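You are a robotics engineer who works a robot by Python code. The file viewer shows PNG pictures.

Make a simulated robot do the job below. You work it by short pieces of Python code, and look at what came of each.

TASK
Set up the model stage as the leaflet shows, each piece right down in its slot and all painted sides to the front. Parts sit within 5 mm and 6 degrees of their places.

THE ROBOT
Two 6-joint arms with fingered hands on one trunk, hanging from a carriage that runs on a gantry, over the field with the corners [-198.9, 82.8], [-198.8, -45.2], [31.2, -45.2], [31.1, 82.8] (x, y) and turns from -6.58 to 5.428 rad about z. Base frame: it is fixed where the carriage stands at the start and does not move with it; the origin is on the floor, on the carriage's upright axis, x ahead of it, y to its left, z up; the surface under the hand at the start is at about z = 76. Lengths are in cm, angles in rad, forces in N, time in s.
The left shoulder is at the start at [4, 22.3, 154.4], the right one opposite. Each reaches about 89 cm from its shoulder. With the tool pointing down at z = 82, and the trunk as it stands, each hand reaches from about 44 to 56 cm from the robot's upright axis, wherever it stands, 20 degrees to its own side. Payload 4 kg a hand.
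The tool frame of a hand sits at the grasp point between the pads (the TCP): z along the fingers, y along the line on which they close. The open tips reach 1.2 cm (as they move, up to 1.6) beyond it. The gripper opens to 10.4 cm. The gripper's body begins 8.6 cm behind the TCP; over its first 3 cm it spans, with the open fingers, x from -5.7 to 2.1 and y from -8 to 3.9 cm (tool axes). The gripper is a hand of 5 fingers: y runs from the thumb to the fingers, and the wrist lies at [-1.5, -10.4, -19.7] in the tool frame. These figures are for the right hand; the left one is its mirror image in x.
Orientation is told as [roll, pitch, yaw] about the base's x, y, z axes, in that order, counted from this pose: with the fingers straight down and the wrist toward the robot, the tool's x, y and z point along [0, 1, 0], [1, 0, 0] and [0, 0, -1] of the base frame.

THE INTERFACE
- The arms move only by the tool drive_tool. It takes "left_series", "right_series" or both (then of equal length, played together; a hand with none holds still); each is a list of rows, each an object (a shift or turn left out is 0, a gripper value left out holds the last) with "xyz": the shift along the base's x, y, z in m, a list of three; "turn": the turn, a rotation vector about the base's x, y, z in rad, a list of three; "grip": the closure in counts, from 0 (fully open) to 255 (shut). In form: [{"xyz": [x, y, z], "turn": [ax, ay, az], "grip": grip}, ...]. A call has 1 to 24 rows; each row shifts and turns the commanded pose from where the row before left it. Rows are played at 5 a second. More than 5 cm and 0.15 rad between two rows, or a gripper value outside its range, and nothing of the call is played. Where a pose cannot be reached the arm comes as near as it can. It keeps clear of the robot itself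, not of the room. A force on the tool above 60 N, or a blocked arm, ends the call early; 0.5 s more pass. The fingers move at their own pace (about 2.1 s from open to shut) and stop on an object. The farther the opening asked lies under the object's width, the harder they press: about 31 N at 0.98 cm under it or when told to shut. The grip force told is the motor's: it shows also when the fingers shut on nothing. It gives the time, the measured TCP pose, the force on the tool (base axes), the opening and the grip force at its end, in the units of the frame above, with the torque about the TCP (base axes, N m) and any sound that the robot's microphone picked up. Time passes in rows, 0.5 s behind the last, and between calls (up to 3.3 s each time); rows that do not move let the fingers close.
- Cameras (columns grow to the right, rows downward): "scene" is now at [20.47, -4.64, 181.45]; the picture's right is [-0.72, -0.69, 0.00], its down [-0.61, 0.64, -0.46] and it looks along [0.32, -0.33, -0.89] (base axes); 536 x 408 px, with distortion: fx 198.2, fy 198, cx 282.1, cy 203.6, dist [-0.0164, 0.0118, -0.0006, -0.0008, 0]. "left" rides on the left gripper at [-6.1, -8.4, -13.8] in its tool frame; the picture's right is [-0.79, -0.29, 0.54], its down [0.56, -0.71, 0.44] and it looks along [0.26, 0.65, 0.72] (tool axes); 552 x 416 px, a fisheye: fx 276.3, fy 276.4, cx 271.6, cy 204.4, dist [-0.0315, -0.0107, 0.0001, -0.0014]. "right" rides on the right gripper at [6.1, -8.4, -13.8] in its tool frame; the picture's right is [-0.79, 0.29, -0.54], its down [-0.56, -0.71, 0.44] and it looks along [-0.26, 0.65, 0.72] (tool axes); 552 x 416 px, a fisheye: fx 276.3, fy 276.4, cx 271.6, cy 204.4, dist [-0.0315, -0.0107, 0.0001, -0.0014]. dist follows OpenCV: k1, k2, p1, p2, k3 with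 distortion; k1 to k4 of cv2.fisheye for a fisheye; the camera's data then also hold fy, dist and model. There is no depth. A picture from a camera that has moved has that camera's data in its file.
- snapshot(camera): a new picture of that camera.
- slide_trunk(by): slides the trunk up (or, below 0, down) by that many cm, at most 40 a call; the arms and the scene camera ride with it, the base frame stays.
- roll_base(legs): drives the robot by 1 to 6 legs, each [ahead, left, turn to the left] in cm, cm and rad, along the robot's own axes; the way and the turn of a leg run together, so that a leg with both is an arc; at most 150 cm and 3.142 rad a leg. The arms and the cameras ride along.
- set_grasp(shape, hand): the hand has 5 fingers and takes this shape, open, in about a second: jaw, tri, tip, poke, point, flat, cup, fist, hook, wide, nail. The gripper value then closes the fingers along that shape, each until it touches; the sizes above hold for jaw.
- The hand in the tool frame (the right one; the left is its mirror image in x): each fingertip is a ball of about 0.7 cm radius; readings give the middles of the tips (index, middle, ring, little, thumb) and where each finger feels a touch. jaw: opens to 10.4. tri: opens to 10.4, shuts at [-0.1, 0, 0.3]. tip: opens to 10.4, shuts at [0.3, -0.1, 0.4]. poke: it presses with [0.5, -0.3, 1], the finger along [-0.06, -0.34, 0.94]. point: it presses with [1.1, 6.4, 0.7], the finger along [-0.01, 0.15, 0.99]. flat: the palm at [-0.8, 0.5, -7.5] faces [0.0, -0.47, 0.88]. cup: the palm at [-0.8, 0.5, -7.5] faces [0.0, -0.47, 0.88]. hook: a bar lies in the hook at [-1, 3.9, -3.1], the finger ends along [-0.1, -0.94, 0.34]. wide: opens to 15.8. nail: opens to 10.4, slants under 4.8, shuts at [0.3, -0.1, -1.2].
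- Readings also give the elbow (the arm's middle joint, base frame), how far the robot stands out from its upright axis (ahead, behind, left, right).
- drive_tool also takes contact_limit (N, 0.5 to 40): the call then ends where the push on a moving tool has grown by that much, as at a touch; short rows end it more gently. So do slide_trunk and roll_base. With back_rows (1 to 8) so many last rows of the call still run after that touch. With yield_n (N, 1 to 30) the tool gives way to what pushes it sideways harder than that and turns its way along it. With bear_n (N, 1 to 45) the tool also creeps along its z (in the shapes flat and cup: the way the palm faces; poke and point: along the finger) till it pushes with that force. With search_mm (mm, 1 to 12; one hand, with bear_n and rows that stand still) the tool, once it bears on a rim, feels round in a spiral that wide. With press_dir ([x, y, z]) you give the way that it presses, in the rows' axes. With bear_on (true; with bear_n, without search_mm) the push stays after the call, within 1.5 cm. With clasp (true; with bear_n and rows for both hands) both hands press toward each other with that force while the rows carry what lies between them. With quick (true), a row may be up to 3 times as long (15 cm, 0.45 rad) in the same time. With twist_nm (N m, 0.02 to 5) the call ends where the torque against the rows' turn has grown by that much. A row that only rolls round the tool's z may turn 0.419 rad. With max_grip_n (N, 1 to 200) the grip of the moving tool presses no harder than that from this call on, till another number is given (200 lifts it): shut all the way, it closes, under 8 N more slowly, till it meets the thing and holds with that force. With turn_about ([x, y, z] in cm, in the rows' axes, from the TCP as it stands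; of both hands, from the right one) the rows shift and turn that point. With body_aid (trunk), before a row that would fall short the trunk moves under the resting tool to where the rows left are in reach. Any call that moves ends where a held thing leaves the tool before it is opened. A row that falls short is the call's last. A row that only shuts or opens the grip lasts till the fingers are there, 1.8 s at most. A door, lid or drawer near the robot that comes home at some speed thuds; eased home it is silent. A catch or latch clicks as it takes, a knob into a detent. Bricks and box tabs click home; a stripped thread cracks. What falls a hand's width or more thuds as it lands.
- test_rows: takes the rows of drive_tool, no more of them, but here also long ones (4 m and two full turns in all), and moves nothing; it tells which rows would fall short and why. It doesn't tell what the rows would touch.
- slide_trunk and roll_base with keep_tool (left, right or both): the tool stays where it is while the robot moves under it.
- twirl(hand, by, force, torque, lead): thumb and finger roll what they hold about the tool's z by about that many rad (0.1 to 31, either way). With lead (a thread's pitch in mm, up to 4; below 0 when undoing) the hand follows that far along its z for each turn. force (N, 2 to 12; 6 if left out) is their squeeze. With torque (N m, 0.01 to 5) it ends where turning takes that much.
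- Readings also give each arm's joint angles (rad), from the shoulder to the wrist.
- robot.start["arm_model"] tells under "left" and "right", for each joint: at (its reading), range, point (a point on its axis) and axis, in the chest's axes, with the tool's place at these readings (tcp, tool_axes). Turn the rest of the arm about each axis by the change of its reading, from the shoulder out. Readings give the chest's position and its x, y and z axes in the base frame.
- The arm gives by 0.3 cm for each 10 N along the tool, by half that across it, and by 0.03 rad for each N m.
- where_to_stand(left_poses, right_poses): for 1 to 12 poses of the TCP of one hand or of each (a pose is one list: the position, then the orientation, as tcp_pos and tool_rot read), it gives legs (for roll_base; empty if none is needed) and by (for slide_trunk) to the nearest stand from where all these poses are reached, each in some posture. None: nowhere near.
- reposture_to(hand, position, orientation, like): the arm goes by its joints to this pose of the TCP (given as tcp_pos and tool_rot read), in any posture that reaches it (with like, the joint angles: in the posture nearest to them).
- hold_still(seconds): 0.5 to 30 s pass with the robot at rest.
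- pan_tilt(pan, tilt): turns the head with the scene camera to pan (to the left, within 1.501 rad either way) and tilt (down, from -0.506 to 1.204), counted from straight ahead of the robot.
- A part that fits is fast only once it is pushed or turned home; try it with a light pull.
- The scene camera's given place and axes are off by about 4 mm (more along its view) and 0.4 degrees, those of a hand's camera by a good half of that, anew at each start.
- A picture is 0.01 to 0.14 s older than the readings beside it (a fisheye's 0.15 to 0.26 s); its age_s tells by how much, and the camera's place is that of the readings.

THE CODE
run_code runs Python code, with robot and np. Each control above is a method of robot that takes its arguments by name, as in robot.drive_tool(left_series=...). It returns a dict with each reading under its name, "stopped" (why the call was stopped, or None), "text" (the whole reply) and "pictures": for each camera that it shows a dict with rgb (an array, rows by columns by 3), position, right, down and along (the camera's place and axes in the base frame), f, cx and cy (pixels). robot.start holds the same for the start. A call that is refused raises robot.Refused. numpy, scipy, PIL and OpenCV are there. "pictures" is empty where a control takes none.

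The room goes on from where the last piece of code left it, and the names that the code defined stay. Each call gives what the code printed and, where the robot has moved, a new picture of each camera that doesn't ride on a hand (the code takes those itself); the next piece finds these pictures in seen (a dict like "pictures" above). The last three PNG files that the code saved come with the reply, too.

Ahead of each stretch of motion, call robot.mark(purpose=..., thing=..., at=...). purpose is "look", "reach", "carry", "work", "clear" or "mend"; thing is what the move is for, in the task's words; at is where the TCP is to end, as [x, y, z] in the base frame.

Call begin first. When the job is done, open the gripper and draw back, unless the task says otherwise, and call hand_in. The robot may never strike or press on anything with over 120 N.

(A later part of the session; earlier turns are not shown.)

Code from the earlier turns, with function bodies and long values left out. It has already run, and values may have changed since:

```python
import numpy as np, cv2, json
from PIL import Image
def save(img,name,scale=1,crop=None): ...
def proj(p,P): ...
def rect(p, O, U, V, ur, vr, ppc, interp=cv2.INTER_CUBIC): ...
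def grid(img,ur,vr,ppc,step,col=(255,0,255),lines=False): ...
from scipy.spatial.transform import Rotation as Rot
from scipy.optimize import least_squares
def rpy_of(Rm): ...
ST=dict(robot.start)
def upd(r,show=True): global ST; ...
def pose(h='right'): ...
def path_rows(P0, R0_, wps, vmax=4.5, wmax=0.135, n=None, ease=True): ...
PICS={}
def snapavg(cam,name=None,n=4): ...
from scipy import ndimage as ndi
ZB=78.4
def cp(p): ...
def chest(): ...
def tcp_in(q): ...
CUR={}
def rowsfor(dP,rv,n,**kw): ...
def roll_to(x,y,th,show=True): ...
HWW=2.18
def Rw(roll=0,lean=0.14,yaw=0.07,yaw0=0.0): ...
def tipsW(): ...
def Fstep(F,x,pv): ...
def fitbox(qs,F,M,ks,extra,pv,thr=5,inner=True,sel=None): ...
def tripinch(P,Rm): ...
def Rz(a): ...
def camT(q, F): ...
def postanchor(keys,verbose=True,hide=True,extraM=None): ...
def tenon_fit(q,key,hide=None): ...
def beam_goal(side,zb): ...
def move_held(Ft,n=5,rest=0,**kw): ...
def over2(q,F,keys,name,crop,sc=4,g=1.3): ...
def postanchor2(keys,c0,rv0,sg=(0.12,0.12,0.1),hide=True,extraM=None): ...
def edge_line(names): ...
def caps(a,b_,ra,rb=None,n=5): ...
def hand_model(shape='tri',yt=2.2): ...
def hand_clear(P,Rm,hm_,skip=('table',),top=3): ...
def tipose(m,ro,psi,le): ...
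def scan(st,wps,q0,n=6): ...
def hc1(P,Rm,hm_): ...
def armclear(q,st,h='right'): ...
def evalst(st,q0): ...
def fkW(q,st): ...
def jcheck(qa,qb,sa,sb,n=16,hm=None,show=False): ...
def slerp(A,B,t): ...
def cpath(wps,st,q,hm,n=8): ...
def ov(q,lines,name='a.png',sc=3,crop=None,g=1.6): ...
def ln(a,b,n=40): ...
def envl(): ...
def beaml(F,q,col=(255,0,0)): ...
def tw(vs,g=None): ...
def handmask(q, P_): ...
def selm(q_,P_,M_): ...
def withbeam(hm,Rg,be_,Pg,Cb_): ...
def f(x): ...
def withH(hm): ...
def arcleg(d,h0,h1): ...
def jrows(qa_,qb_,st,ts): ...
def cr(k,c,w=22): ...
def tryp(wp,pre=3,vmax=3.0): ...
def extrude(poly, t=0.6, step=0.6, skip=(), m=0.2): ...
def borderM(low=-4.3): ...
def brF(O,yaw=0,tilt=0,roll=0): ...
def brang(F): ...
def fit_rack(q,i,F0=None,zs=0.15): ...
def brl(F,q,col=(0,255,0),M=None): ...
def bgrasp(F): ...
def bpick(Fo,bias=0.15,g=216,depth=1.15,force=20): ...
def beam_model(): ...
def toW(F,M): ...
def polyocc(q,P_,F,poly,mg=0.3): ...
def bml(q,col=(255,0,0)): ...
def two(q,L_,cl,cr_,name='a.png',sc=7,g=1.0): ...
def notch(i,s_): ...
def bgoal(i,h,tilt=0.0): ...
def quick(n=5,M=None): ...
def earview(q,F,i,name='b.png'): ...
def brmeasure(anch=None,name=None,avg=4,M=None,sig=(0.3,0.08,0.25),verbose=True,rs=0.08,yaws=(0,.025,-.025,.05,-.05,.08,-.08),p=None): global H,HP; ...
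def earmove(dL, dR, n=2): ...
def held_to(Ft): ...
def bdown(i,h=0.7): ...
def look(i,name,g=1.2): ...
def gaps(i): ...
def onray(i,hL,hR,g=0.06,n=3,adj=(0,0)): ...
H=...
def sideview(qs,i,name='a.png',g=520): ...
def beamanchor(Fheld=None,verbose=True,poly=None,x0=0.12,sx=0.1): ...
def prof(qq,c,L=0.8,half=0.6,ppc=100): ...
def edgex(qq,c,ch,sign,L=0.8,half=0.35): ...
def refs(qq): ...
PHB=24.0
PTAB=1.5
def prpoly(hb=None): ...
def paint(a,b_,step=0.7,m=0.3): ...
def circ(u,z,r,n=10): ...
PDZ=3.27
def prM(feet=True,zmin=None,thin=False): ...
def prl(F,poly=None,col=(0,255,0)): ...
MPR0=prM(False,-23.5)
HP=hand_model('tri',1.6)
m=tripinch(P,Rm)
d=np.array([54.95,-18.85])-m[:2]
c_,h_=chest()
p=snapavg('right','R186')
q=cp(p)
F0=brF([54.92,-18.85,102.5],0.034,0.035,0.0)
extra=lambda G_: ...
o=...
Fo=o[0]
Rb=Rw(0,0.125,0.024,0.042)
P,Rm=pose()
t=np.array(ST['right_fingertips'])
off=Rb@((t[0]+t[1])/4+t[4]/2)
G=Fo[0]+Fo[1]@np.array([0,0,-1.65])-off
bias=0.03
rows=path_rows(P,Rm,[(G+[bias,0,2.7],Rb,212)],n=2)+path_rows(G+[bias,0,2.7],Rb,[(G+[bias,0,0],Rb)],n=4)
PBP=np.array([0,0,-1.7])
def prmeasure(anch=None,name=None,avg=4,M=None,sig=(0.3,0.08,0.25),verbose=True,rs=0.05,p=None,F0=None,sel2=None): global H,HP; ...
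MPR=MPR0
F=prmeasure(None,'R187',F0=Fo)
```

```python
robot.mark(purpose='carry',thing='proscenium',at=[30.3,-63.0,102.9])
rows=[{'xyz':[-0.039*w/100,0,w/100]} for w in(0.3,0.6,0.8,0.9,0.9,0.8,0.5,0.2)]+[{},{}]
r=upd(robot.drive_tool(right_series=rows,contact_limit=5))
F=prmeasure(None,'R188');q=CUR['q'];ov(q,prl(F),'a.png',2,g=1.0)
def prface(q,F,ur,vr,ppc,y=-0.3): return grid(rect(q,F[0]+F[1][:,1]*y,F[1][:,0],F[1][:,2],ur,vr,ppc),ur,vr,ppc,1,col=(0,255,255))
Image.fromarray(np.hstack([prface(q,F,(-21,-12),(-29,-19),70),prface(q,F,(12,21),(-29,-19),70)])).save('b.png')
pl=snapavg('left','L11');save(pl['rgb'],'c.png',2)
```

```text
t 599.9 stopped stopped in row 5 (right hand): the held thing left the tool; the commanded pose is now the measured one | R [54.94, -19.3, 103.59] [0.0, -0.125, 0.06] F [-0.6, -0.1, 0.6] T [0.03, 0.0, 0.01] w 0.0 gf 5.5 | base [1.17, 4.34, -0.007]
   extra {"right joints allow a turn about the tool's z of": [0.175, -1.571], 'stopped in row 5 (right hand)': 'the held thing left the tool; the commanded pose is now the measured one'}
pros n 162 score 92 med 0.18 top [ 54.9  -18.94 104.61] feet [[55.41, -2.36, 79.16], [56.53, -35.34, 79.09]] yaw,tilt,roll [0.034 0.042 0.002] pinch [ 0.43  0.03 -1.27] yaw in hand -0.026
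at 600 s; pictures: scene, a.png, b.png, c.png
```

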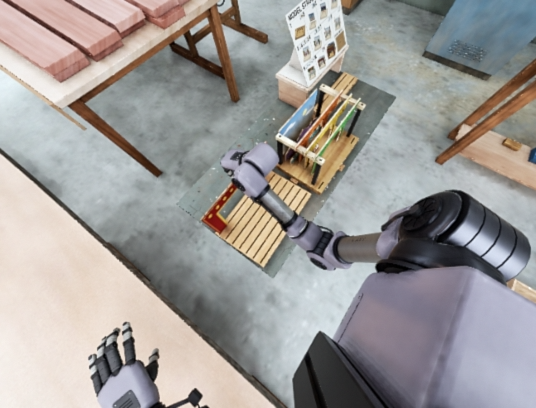

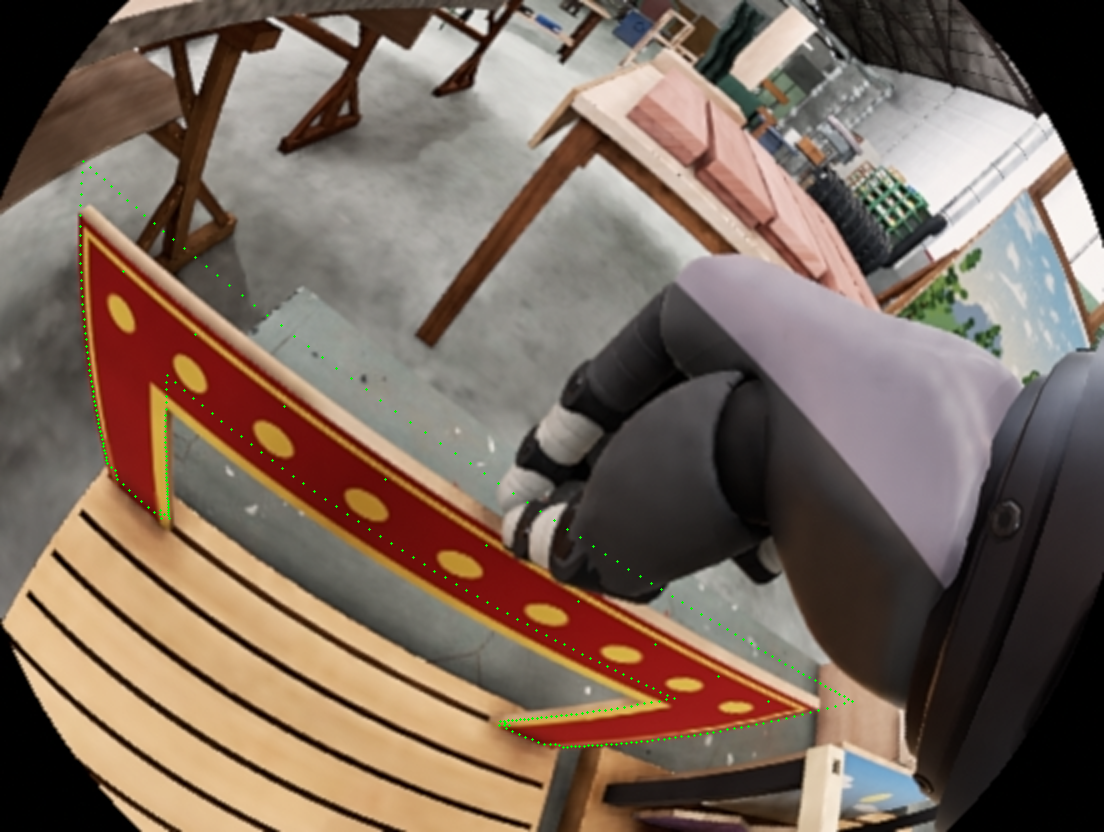

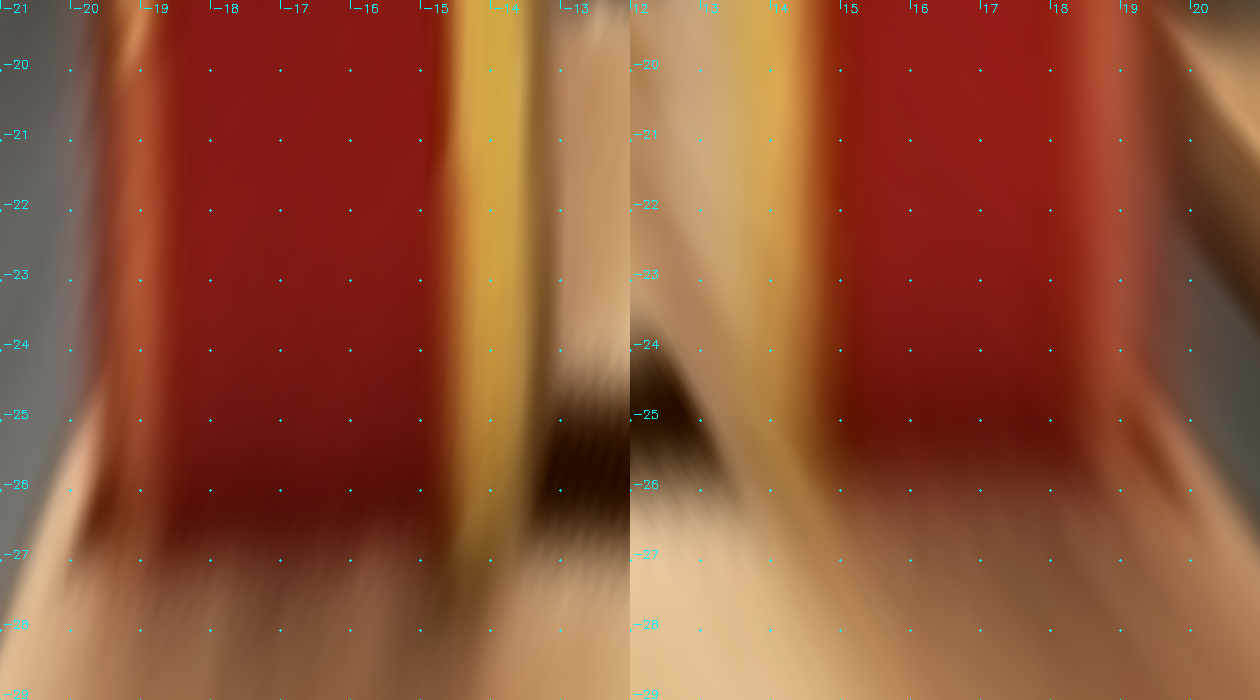

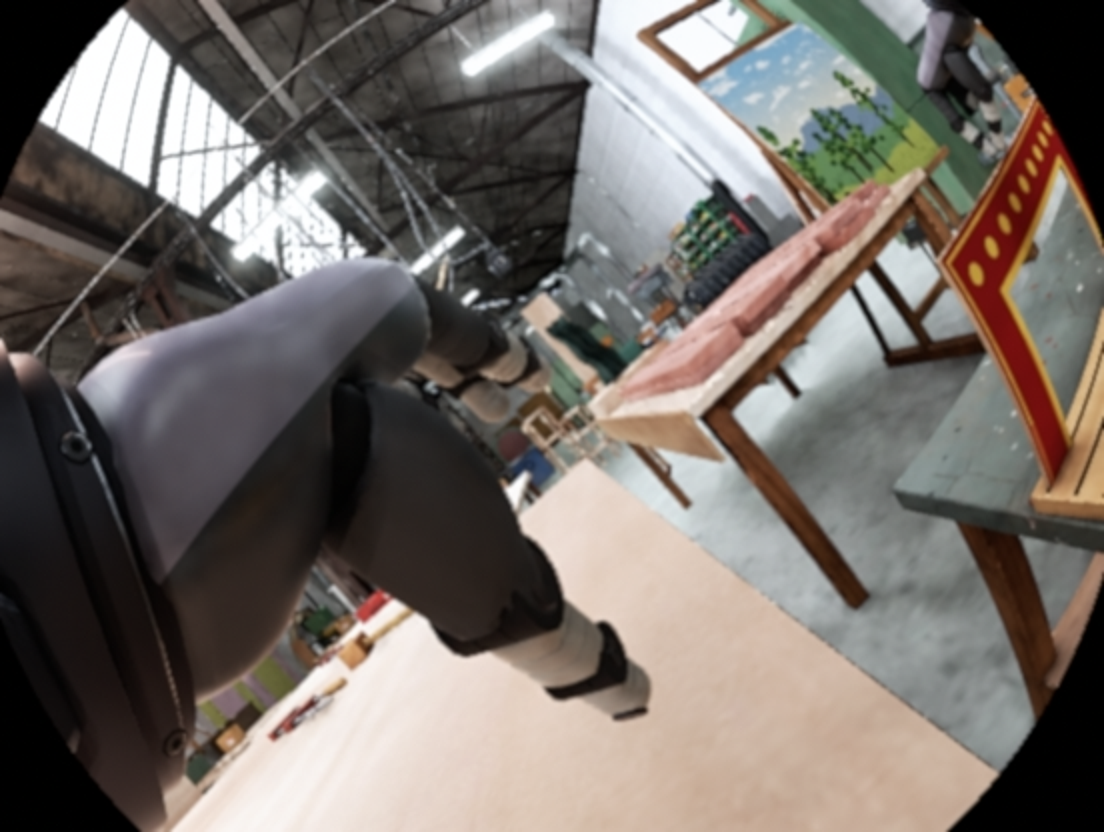

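```python
p=PICS['R188'];q=cp(p);q['raw']=p
F0=brF([55.0,-19.2,102.55],0.04,0.039,0.0)
extra=lambda G_:np.r_[(G_[0]-F0[0])/np.array([.8,.5,.15]),(brang(G_)-brang(F0))/np.array([.01,.04,.005])]
o=max((fitbox([q],(F0[0]+[dx,dy,0],F0[1]),MPR0,(4,3,2,2),extra,np.zeros(3),thr=8,sel=lambda q_,P_,M_:~handmask(q_,P_)) for dx in(-.3,0,.3,.8) for dy in(-.3,.3)),key=lambda o:o[1])
Fo=o[0];print(Fo[0].round(2),brang(Fo).round(4),round(o[1]),round(o[2],2),o[3]);ov(q,prl(Fo),'a.png',2,g=1.0)
print(((tipsW()[[0,1,2,3,4]]-Fo[0])@Fo[1]).round(2));print(ST['right_fingertips'])
print(r['text'])
```

```text
[ 54.98 -19.04 102.45] [ 0.042  0.041 -0.   ] 224 0.18 319
[[-0.42  0.47  0.78]
 [ 1.25  0.64  0.9 ]
 [ 2.93 -0.93  7.54]
 [ 4.58 -1.29  7.91]
 [ 0.25 -0.46  0.96]]
[[0.67, 0.45, 0.41], [-1.0, 0.6, 0.3], [-2.65, -0.43, -6.46], [-4.29, -0.79, -6.86], [0.02, -0.47, 0.15]]
t: 599.9
left_tcp_pos: [40.62, 31.17, 110.52]
left_tool_rot: [0.17, -0.821, -0.407]
left_ft_force: [-0.3, -0.4, -1.3]
left_wrist_torque: [-0.01, 0.03, -0.02]
left_gripper_width: 10.36
left_gripper_force: 0.1
left_shape: jaw
left_fingertips: [[-1.14, 5.82, 0.29], [1.01, 5.9, 0.4], [3.09, 5.96, -0.06], [5.42, 5.52, -1.79], [-0.01, -5.92, 0.23]]
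left_joint angles: [-0.646, 0.4, 0.0, 2.414, 0.195, -0.248, 0.007]
left_elbow: [-11.49, 40.36, 113.87]
right_tcp_pos: [54.94, -19.3, 103.59]
right_tool_rot: [0.0, -0.125, 0.06]
right_ft_force: [-0.6, -0.1, 0.6]
right_wrist_torque: [0.03, 0.0, 0.01]
right_gripper_width: 0.0
right_gripper_force: 5.5
right_shape: tri
right_fingertips: [[0.67, 0.45, 0.41], [-1.0, 0.6, 0.3], [-2.65, -0.43, -6.46], [-4.29, -0.79, -6.86], [0.02, -0.47, 0.15]]
right_joint angles: [0.195, -0.101, 0.0, 1.953, -0.042, -1.379, -0.091]
right_elbow: [14.7, -14.18, 107.87]
right joints allow a turn about the tool's z of: [0.175, -1.571]
trunk travel left (down, up): [-58.3, 21.7]
robot x, y, heading: [1.17, 4.34, -0.007]
stands out: [58.3, 19.7, 42.6, 29.8]
chest position: [1.16, 4.45, 140.95]
chest axes: [[1.0, -0.0007, 0.0], [0.0007, 1.0, 0.0], [0.0, 0.0, 1.0]]
head pan, tilt: [-0.949, 1.201]
stopped in row 5 (right hand): the held thing left the tool; the commanded pose is now the measured one
at 600 s; pictures: a.png
```

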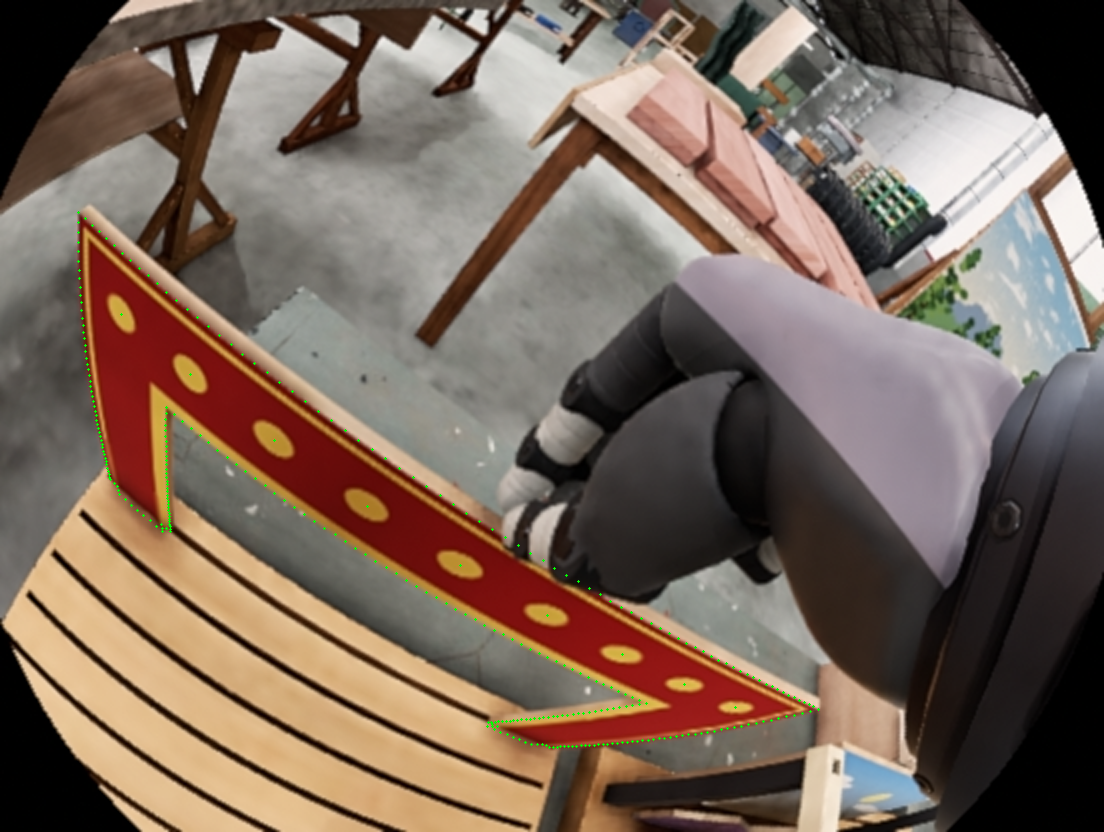

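```python
P,Rm=pose();off=Rb@np.array([-0.05,-0.03,0.35])
G=Fo[0]+Fo[1]@np.array([0.05,0,-2.3])-off;print(G)
robot.mark(purpose='mend',thing='proscenium',at=[float(v) for v in G.round(1)])
ST.pop('right_touch',None)
up=np.array([G[0]-0.07,G[1],P[2]+0.45])
rows=path_rows(P,Rb,[(up,Rb,212)],n=1)+[{},{}]+path_rows(up,Rb,[(G,Rb)],n=5)
r=upd(robot.drive_tool(right_series=rows,contact_limit=2.5));T_=((tipsW()[[0,1,4]]-Fo[0])@Fo[1]);print(T_.round(2))
if not r['stopped'] and abs((T_[0,1]+T_[1,1])/4+T_[2,1]/2)<0.25:
    r=upd(robot.drive_tool(right_series=[{'grip':255},{},{},{}],max_grip_n=20));print(((tipsW()[[0,1,4]]-Fo[0])@Fo[1]).round(2))
    PBP=np.array([0,0,-2.2])
    F=prmeasure(None,'R189',F0=Fo);ov(CUR['q'],prl(F),'a.png',2,g=1.0)
```

```text
[ 55.054 -19.034 100.498]
t 602.3 stopped None | R [55.14, -18.87, 100.5] [0.001, -0.123, 0.062] F [-0.4, -0.7, 0.4] T [-0.02, -0.01, -0.01] w 1.84 gf 0.1 | base [1.17, 4.34, -0.007]
   extra {"right joints allow a turn about the tool's z of": [0.175, -1.745]}
[[-0.85  1.64 -2.23]
 [ 0.81  1.69 -2.27]
 [-0.16 -1.58 -2.41]]
t 604.2 stopped None | R [55.13, -18.85, 100.5] [-0.001, -0.125, 0.062] F [0.4, 0.3, 0.3] T [0.03, -0.03, 0.0] w 0.08 gf 20.5 | base [1.17, 4.34, -0.007]
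   extra {'left_mean force': [-0.16, 0.0, -0.07], 'right_mean force': [-0.12, 0.06, 0.3], 'right_touch': [[0.62, 0.18, 0.32], [-1.03, 0.2, 0.41], None, None, [-0.08, -0.4, 0.34]], "right joints allow a turn about the tool's z of": [0.175, -1.745]}
[[-0.74  0.81 -2.23]
 [ 0.81  0.69 -2.34]
 [-0.09 -0.79 -2.39]]
pros n 281 score 197 med 0.18 top [ 55.05 -18.93 102.54] feet [[55.39, -2.4, 77.07], [56.75, -35.37, 77.06]] yaw,tilt,roll [0.041 0.04  0.   ] pinch [ 0.07 -0.11 -2.43] yaw in hand -0.021
at 604 s; pictures: scene, a.png
```

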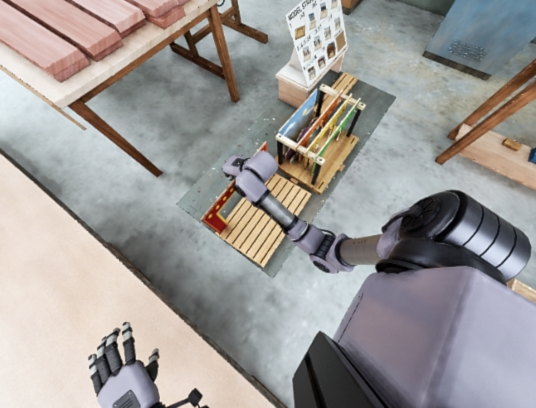

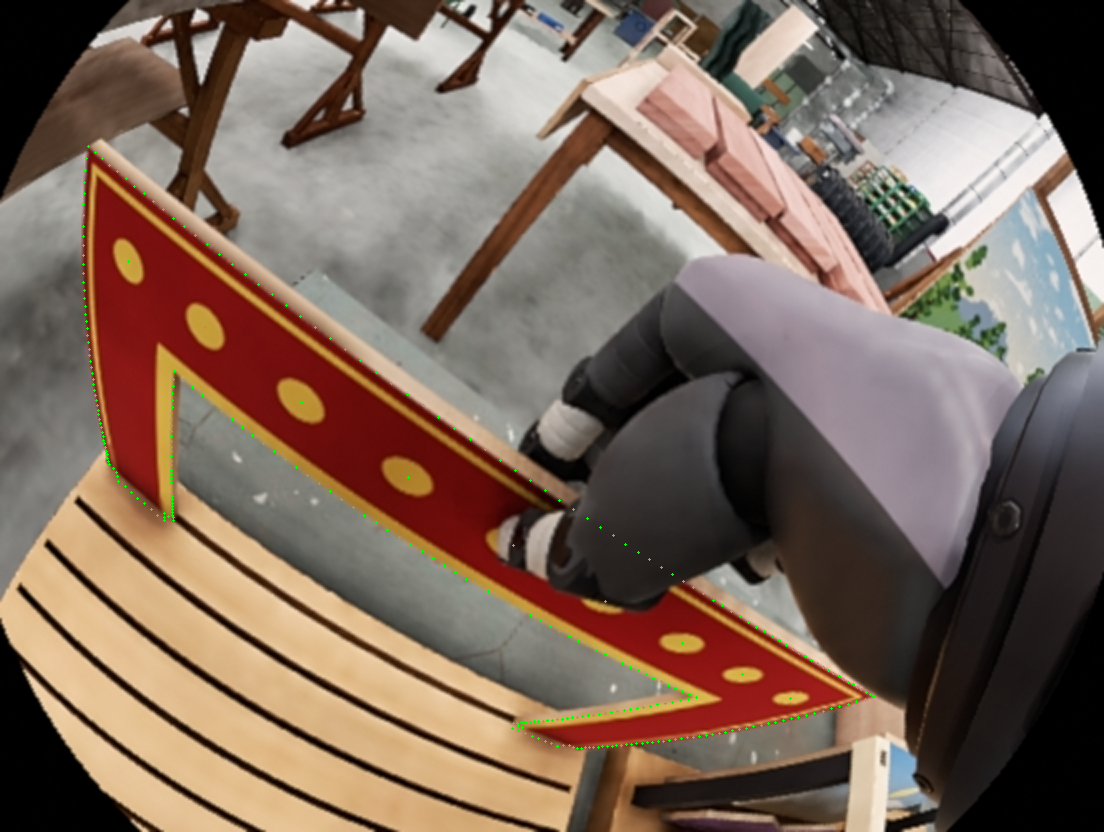

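```python
robot.mark(purpose='carry',thing='proscenium',at=[30.3,-63.0,101.9])
rows=[{'xyz':[-0.039*w/100,0,w/100]} for w in(0.25,0.45,0.4)]+[{},{},{}]
r=upd(robot.drive_tool(right_series=rows,contact_limit=8))
F=prmeasure(None,'R190');q=CUR['q']
pin=F[1].T@(tripinch(CUR['P'],CUR['R'])-F[0])
if not r['stopped'] and pin[2]<-2.0 and F[0][2]>103.3:
    rows=[{'xyz':[-0.02*w/100,0,w/100]} for w in(0.6,1.0,1.1,0.9,0.4)]+[{},{},{}]
    r=upd(robot.drive_tool(right_series=rows,contact_limit=8))
    F=prmeasure(None,'R191');q=CUR['q']
ov(q,prl(F),'a.png',2,g=1.0)
Image.fromarray(np.hstack([prface(q,F,(-21,-12),(-29,-19),70),prface(q,F,(12,21),(-29,-19),70)])).save('b.png')
pl=snapavg('left','L12');save(pl['rgb'],'c.png',5,crop=(440,20,552,300))
```

```text
t 605.6 stopped None | R [55.12, -18.88, 101.53] [0.001, -0.125, 0.062] F [0.7, 1.1, -2.0] T [0.02, 0.02, -0.01] w 0.08 gf 20.5 | base [1.17, 4.34, -0.007]
   extra {'left_mean force': [-0.21, -0.08, -0.34], 'right_mean force': [-0.04, 0.11, -1.83], 'right_touch': [[0.58, 0.26, 0.26], [-0.98, 0.26, 0.33], None, None, [-0.13, -0.41, 0.27]], "right joints allow a turn about the tool's z of": [0.175, -1.745]}
pros n 298 score 213 med 0.16 top [ 54.8  -19.06 103.49] feet [[55.21, -2.09, 78.3], [56.51, -35.06, 77.72]] yaw,tilt,roll [0.039 0.042 0.017] pinch [ 0.02  0.14 -2.34] yaw in hand -0.023
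t 608.0 stopped None | R [54.8, -18.9, 105.57] [0.001, -0.124, 0.061] F [0.0, -0.1, -1.7] T [-0.01, -0.04, 0.01] w 0.08 gf 19.9 | base [1.17, 4.34, -0.007]
   extra {'left_mean force': [0.27, -0.05, 0.23], 'right_mean force': [0.21, -0.11, -1.47], 'right_touch': [[0.62, 0.21, 0.31], [-1.05, 0.18, 0.34], None, None, [-0.09, -0.36, 0.3]], "right joints allow a turn about the tool's z of": [0.175, -1.571]}
pros n 192 score 123 med 0.2 top [ 54.53 -18.51 107.34] feet [[55.2, -1.5, 82.18], [55.84, -34.49, 81.53]] yaw,tilt,roll [0.018 0.039 0.02 ] pinch [ 0.51  0.16 -2.18] yaw in hand -0.043
at 608 s; pictures: scene, a.png, b.png, c.png
```

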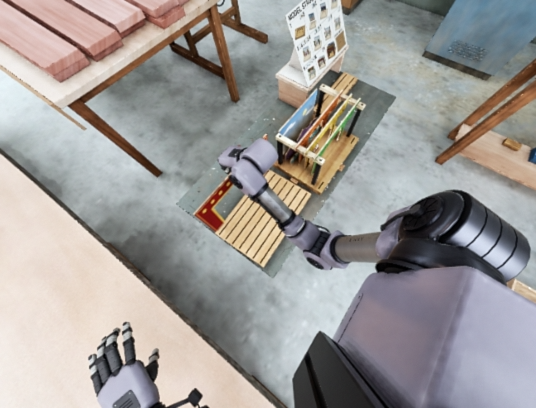

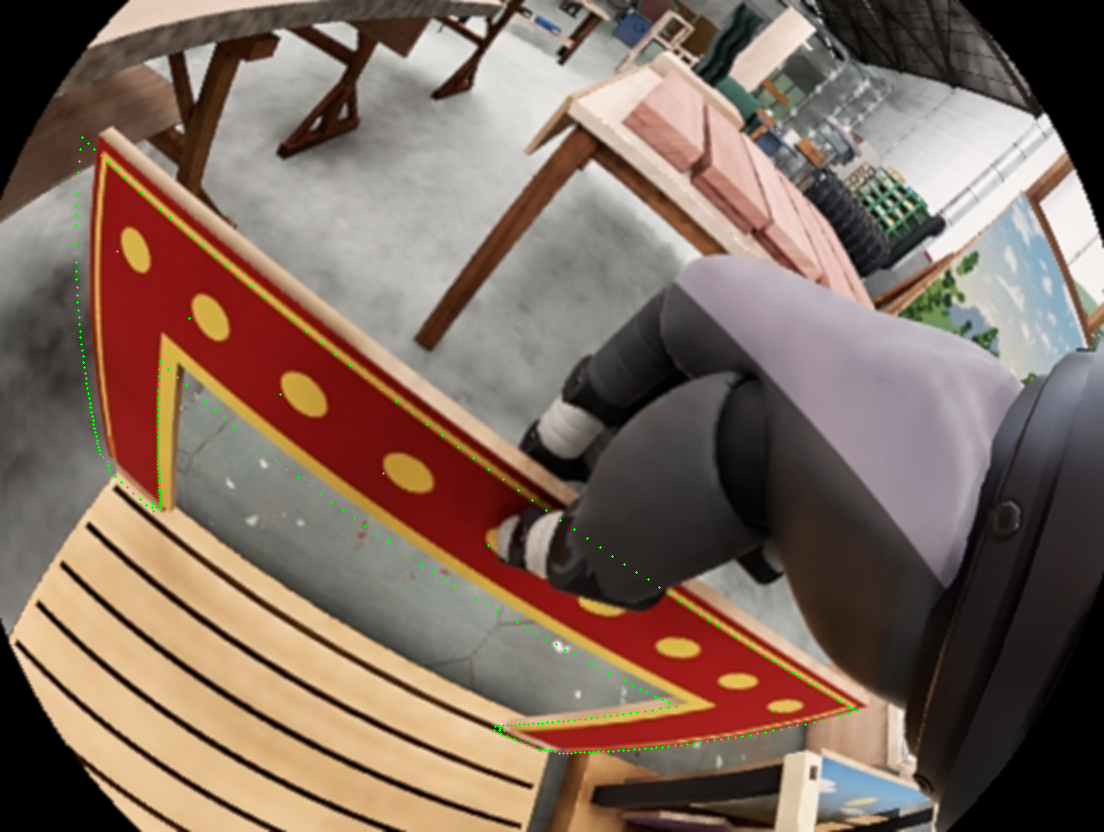

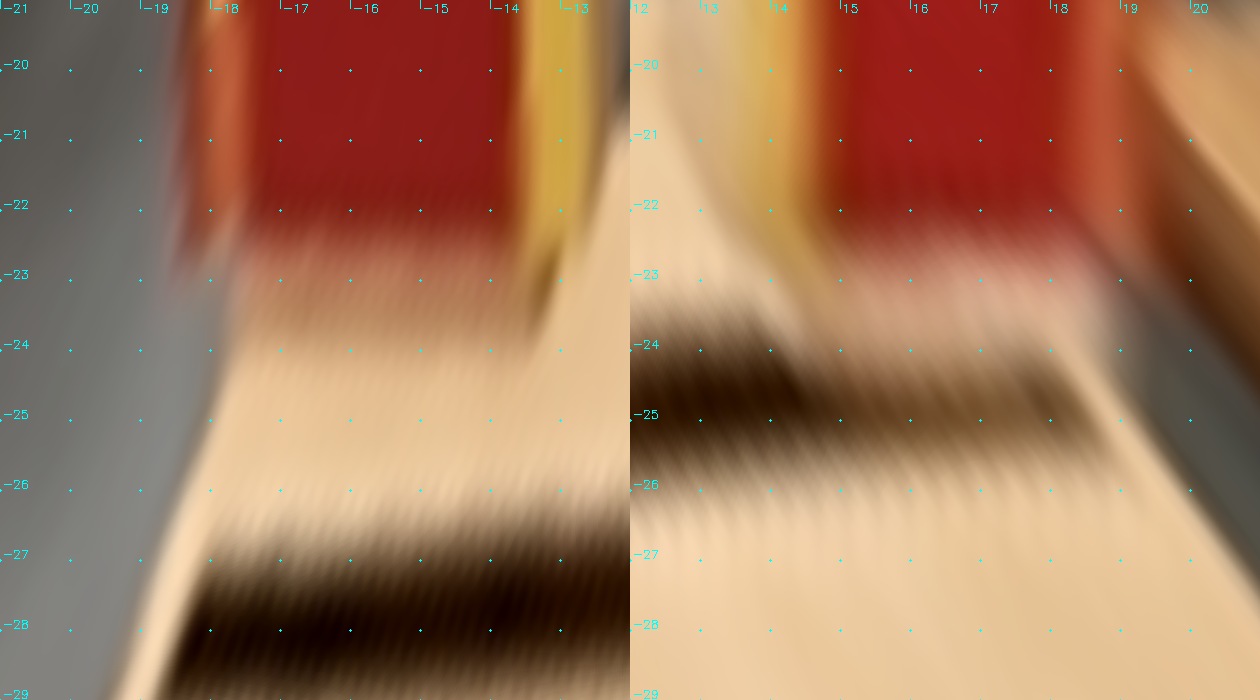

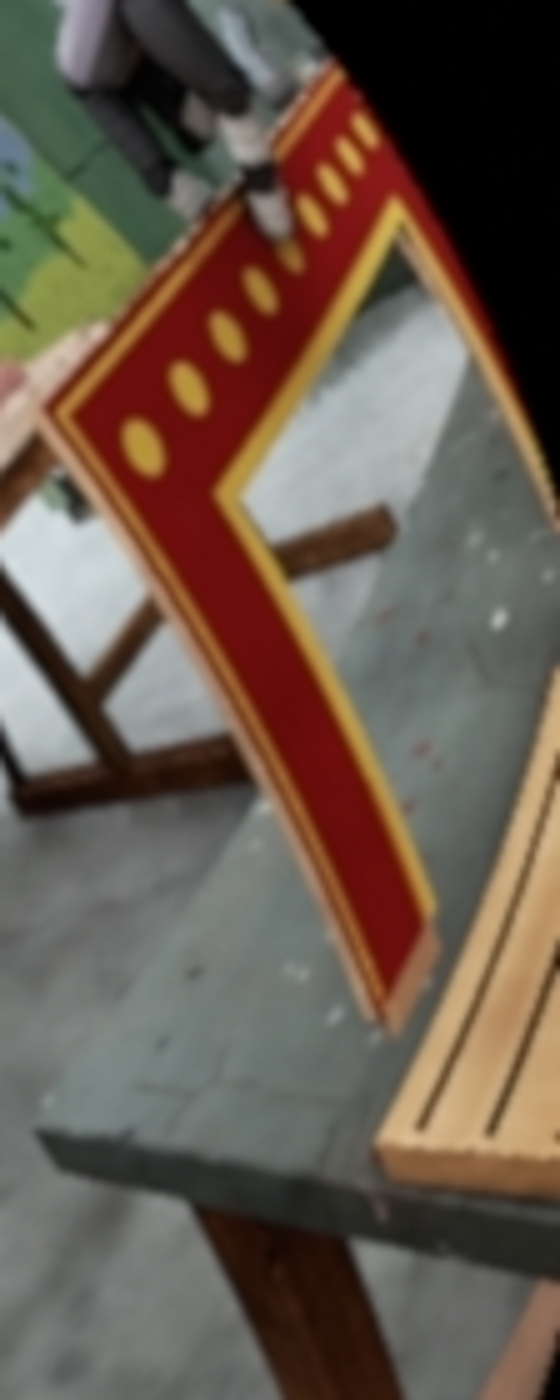

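```python
def dots_of(q):
    im=q['rgb'].astype(float);R_,G_,B_=im[...,0],im[...,1],im[...,2]
    red=(R_>1.9*G_+10)&(R_>60);yel=np.clip((G_/np.maximum(R_,1)-0.25)/0.55,0,1)*(B_<0.7*R_)*(R_>90)
    lab,n=ndi.label(yel>0.5);out=[]
    for i in range(1,n+1):
        m=lab==i;a=m.sum()
        if not 15<a<900: continue
        ring=ndi.binary_dilation(m,iterations=4)&~ndi.binary_dilation(m,iterations=2)
        if red[ring].mean()<0.85: continue
        w=yel*ndi.binary_dilation(m,iterations=2);ys,xs=np.nonzero(w);out.append([(xs*w[ys,xs]).sum()/w.sum(),(ys*w[ys,xs]).sum()/w.sum()])
    return np.array(out)
DOTS=np.array([[4.09*i,-0.3,-PDZ] for i in range(-4,5)])
def dotfit(q,F0,m):
    D=dots_of(q);F=F0
    for it in range(3):
        uv=proj(q,F[0]+DOTS@F[1].T);d=np.linalg.norm(D[:,None]-uv[None],axis=2);j=d.argmin(1);ok=d.min(1)<(20 if it==0 else 6)
        def f(x):
            G_=Fstep(F,x,PBP);return np.r_[(proj(q,G_[0]+DOTS[j[ok]]@G_[1].T)-D[ok]).ravel()/0.4,(G_[1].T@(m-G_[0])-PBP)/np.array([.3,.1,.3]),Rot.from_matrix(G_[1]@F0[1].T).as_rotvec()/0.06]
        F=Fstep(F,least_squares(f,np.zeros(6),loss='soft_l1').x,PBP)
    return F,int(ok.sum())
def prmeasure(anch=None,name=None,avg=4,M=None,sig=(0.3,0.12,0.25),verbose=True,rs=0.08,p=None,F0=None,sel2=None):
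    global H,HP
    M=MPR if M is None else M;HP=hand_model('tri',0.8)
    p=p or snapavg('right',name,avg);q=cp(p);q['raw']=p;P,Rm=tcp_in(q);m=tripinch(P,Rm)
    if F0 is None: F0=(P+Rm@H[0],Rm@H[1])
    F1,nd=dotfit(q,F0,m)
    extra=lambda G_:np.r_[(G_[1].T@(m-G_[0])-PBP)/np.array(sig),Rot.from_matrix(G_[1]@F1[1].T).as_rotvec()/rs]
    st_=[Fstep(F1,np.r_[0,0,0,v],np.array([0,0,-PDZ])) for v in[(0,0,0),(0,.02,0),(0,-.02,0),(0,.04,0),(0,-.04,0),(0,.07,0),(0,-.07,0)]]
    sel=lambda q_,P_,M_:~handmask(q_,P_)&(True if sel2 is None else sel2(q_,P_,M_))
    o=max((fitbox([q],G_,M,(4,3,2,2),extra,PBP,thr=8,sel=sel) for G_ in st_),key=lambda o:o[1]);F=o[0]
    H=(Rm.T@(F[0]-P),Rm.T@F[1])
    if anch: q=anch(p);q['raw']=p;P,Rm=tcp_in(q);m=tripinch(P,Rm);F=(P+Rm@H[0],Rm@H[1])
    CUR.update(q=q,F=F,P=P,R=Rm,p=p)
    e=F[0]+np.array([[-16.5,0,-PHB-PTAB],[16.5,0,-PHB-PTAB]])@F[1].T
    if verbose: print('pros dots',nd,'n',o[3],'score',round(o[1]),'med',round(float(o[2]),2),'top',F[0].round(2),'feet',e.round(2).tolist(),'yaw,tilt,roll',brang(F).round(4),'pinch',(F[1].T@(m-F[0])).round(2),'yaw in hand',round(float(brang(F)[0]-rpy_of(Rm)[2]),3))
    return F
PBP=np.array([0.05,0,-2.35]);PHB=22.8;MPR=prM(False,-22.3)
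F=prmeasure(p=PICS['R191']);q=CUR['q']
ov(q,prl(F),'a.png',2,g=1.0)
Image.fromarray(np.hstack([prface(q,F,(-21,-12),(-29,-19),70),prface(q,F,(12,21),(-29,-19),70)])).save('b.png')
ql=cp(PICS['L12']);ql['raw']=PICS['L12']
extra=lambda G_:np.r_[(G_[0]-F[0])/0.6,(brang(G_)-brang(F))/0.02]
o=max((fitbox([ql],(F[0]+[dx,0,dz],F[1]),MPR,(4,3,2,2),extra,PBP,thr=6) for dx in(-.6,0,.6) for dz in(-.6,0,.6)),key=lambda o:o[1]);Fl=o[0];print(Fl[0],brang(Fl),o[1:4])
Image.fromarray(np.hstack([prface(ql,Fl,(-21,-12),(-29,-19),70),prface(ql,Fl,(-21,-12),(-9,1),70)])).save('c.png')
```

```text
pros dots 7 n 280 score 207 med 0.16 top [ 54.88 -19.16 107.63] feet [[55.47, -2.21, 83.66], [56.09, -35.19, 83.04]] yaw,tilt,roll [0.018 0.038 0.019] pinch [-0.15 -0.19 -2.47] yaw in hand -0.043
[ 55.292 -19.878 107.416] [0.008 0.035 0.013] (np.float64(202.74884119750774), np.float64(0.19235579552765192), 317)
at 608 s; pictures: a.png, b.png, c.png
```

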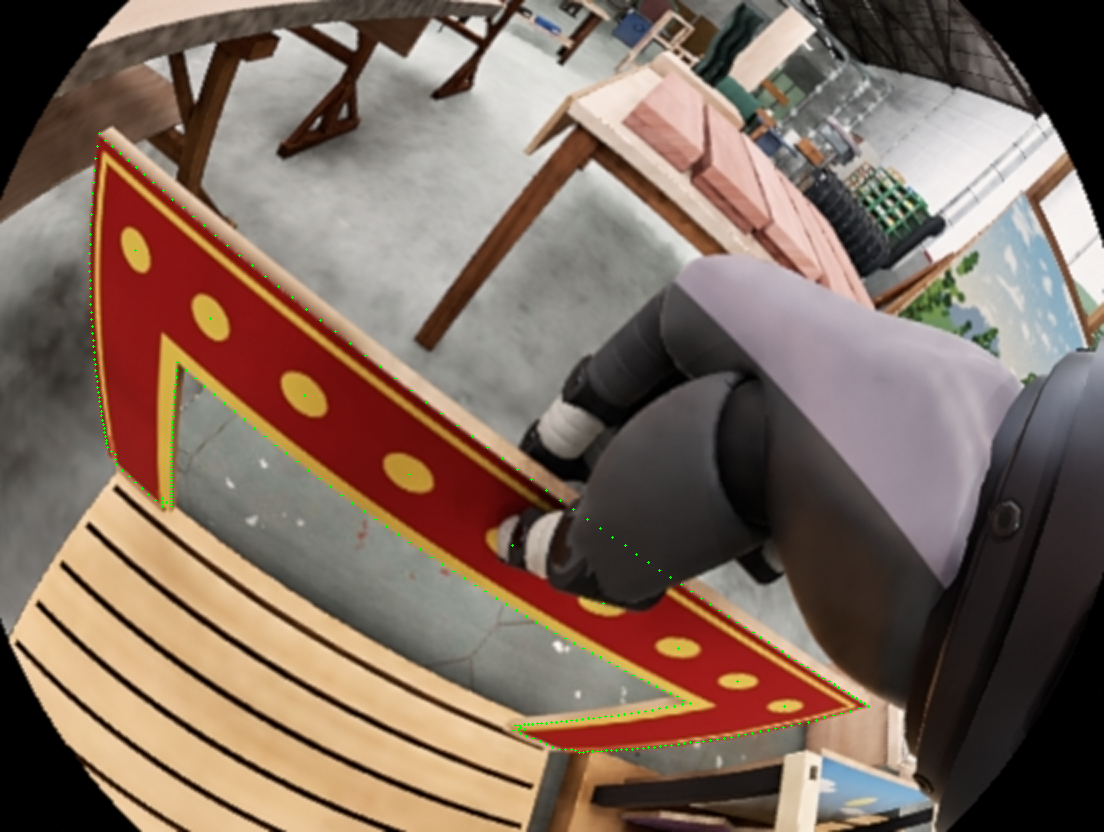

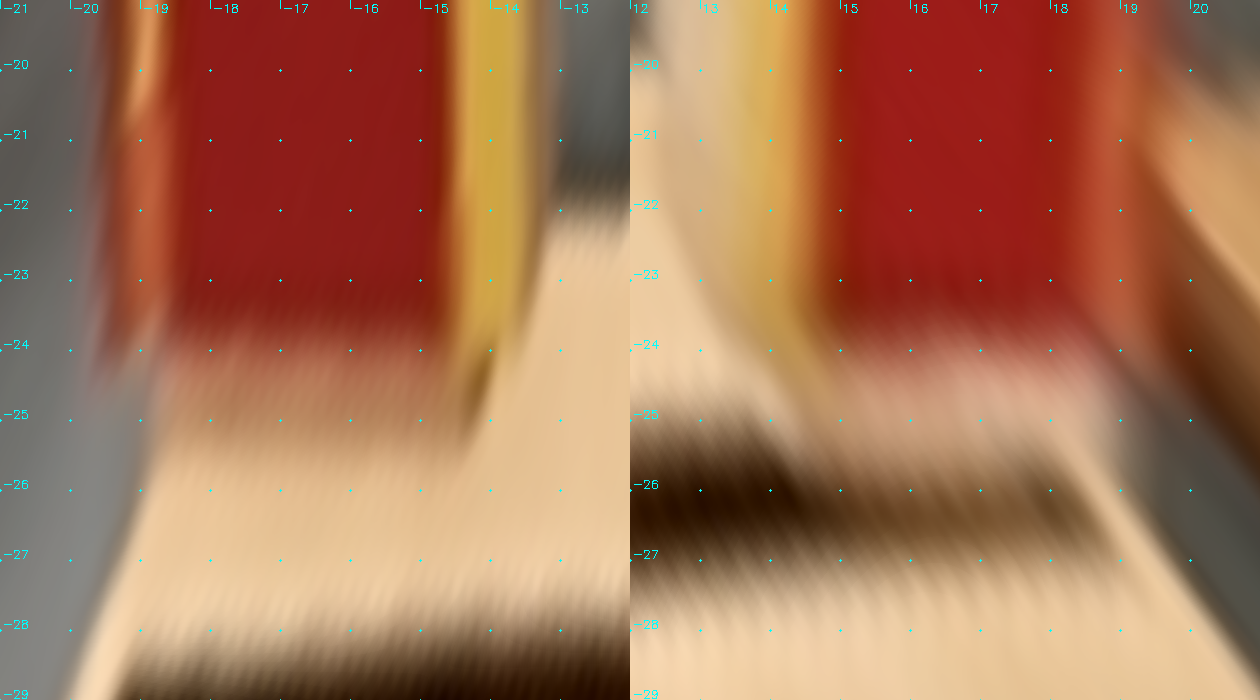

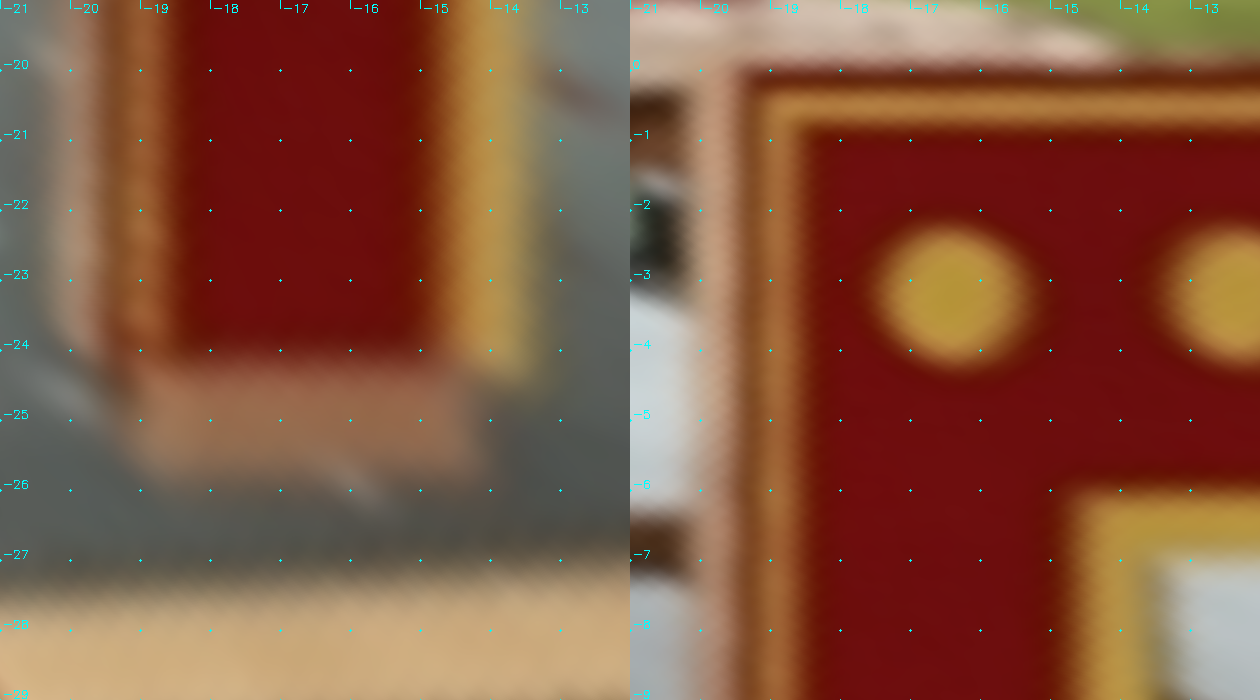

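```python
PHB=24.45;PTW=2.2;MPR=np.vstack([prM(False,-24.2),paint((-18.5,-PHB+0.1),(-14.7,-PHB+0.1),0.4),paint((14.7,-PHB+0.1),(18.5,-PHB+0.1),0.4)])
F=prmeasure(p=PICS['R191'])
print(HWW)
print(robot.test_rows(right_series=rowsfor([2.2,0,-4.2],[0,0.04,-0.02],2))['text'][:200])
c_,h_=chest()
d1=np.array([28.6-F[0][0],0]);d2=np.array([0,-63.0-F[0][1]-0.2])
legs=[[float(v) for v in (Rz(-h_)@np.r_[d,0])[:2]]+[0.0] for d in(d1,d2)];print(legs)
r=upd(robot.roll_base(legs=legs))
F=prmeasure(None,'R192');q=CUR['q'];ov(q,prl(F)+[(np.array([[30.3+a,y+s,ZB] for s in np.linspace(-2.3,2.3,8) for a in(-.35,.35) for y in(-46.5,-79.5)]),(0,0,255))],'a.png',2,g=1.0)
pl=snapavg('left','L13');save(pl['rgb'],'b.png',2)
```

```text
pros dots 7 n 310 score 218 med 0.17 top [ 54.85 -19.15 107.67] feet [[55.57, -2.18, 82.04], [56.18, -35.15, 81.43]] yaw,tilt,roll [0.017 0.04  0.018] pinch [-0.14 -0.17 -2.51] yaw in hand -0.044
2.18
every row is in reach
right fingertips at the last pose, as now bent (base frame): [[57.9, -18.3, 101.0], [57.8, -19.9, 101.0], [56.3, -21.7, 107.8], [56.0, -23.3, 108.3], [56.4, -18.9, 101.0]]
[[-26.249415340636396, -0.018374590738445475, 0.0], [0.030835190289172247, -44.05027184167464, 0.0]]
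t 612.3 stopped None | R [28.52, -62.91, 105.56] [0.002, -0.123, 0.058] F [-0.9, 0.7, -1.9] T [0.0, 0.0, 0.01] w 0.09 gf 20.2 | base [-25.25, -39.24, -0.002]
   extra {'right_touch': [[0.48, 0.25, 0.27], [-0.99, 0.16, 0.43], None, None, [0.03, -0.29, 0.31]]}
pros dots 7 n 333 score 236 med 0.19 top [ 28.34 -63.09 107.62] feet [[29.41, -46.4, 81.83], [28.55, -79.35, 81.52]] yaw,tilt,roll [-0.027  0.025  0.009] pinch [-0.09  0.1  -2.48] yaw in hand -0.085
at 612 s; pictures: scene, a.png, b.png
```

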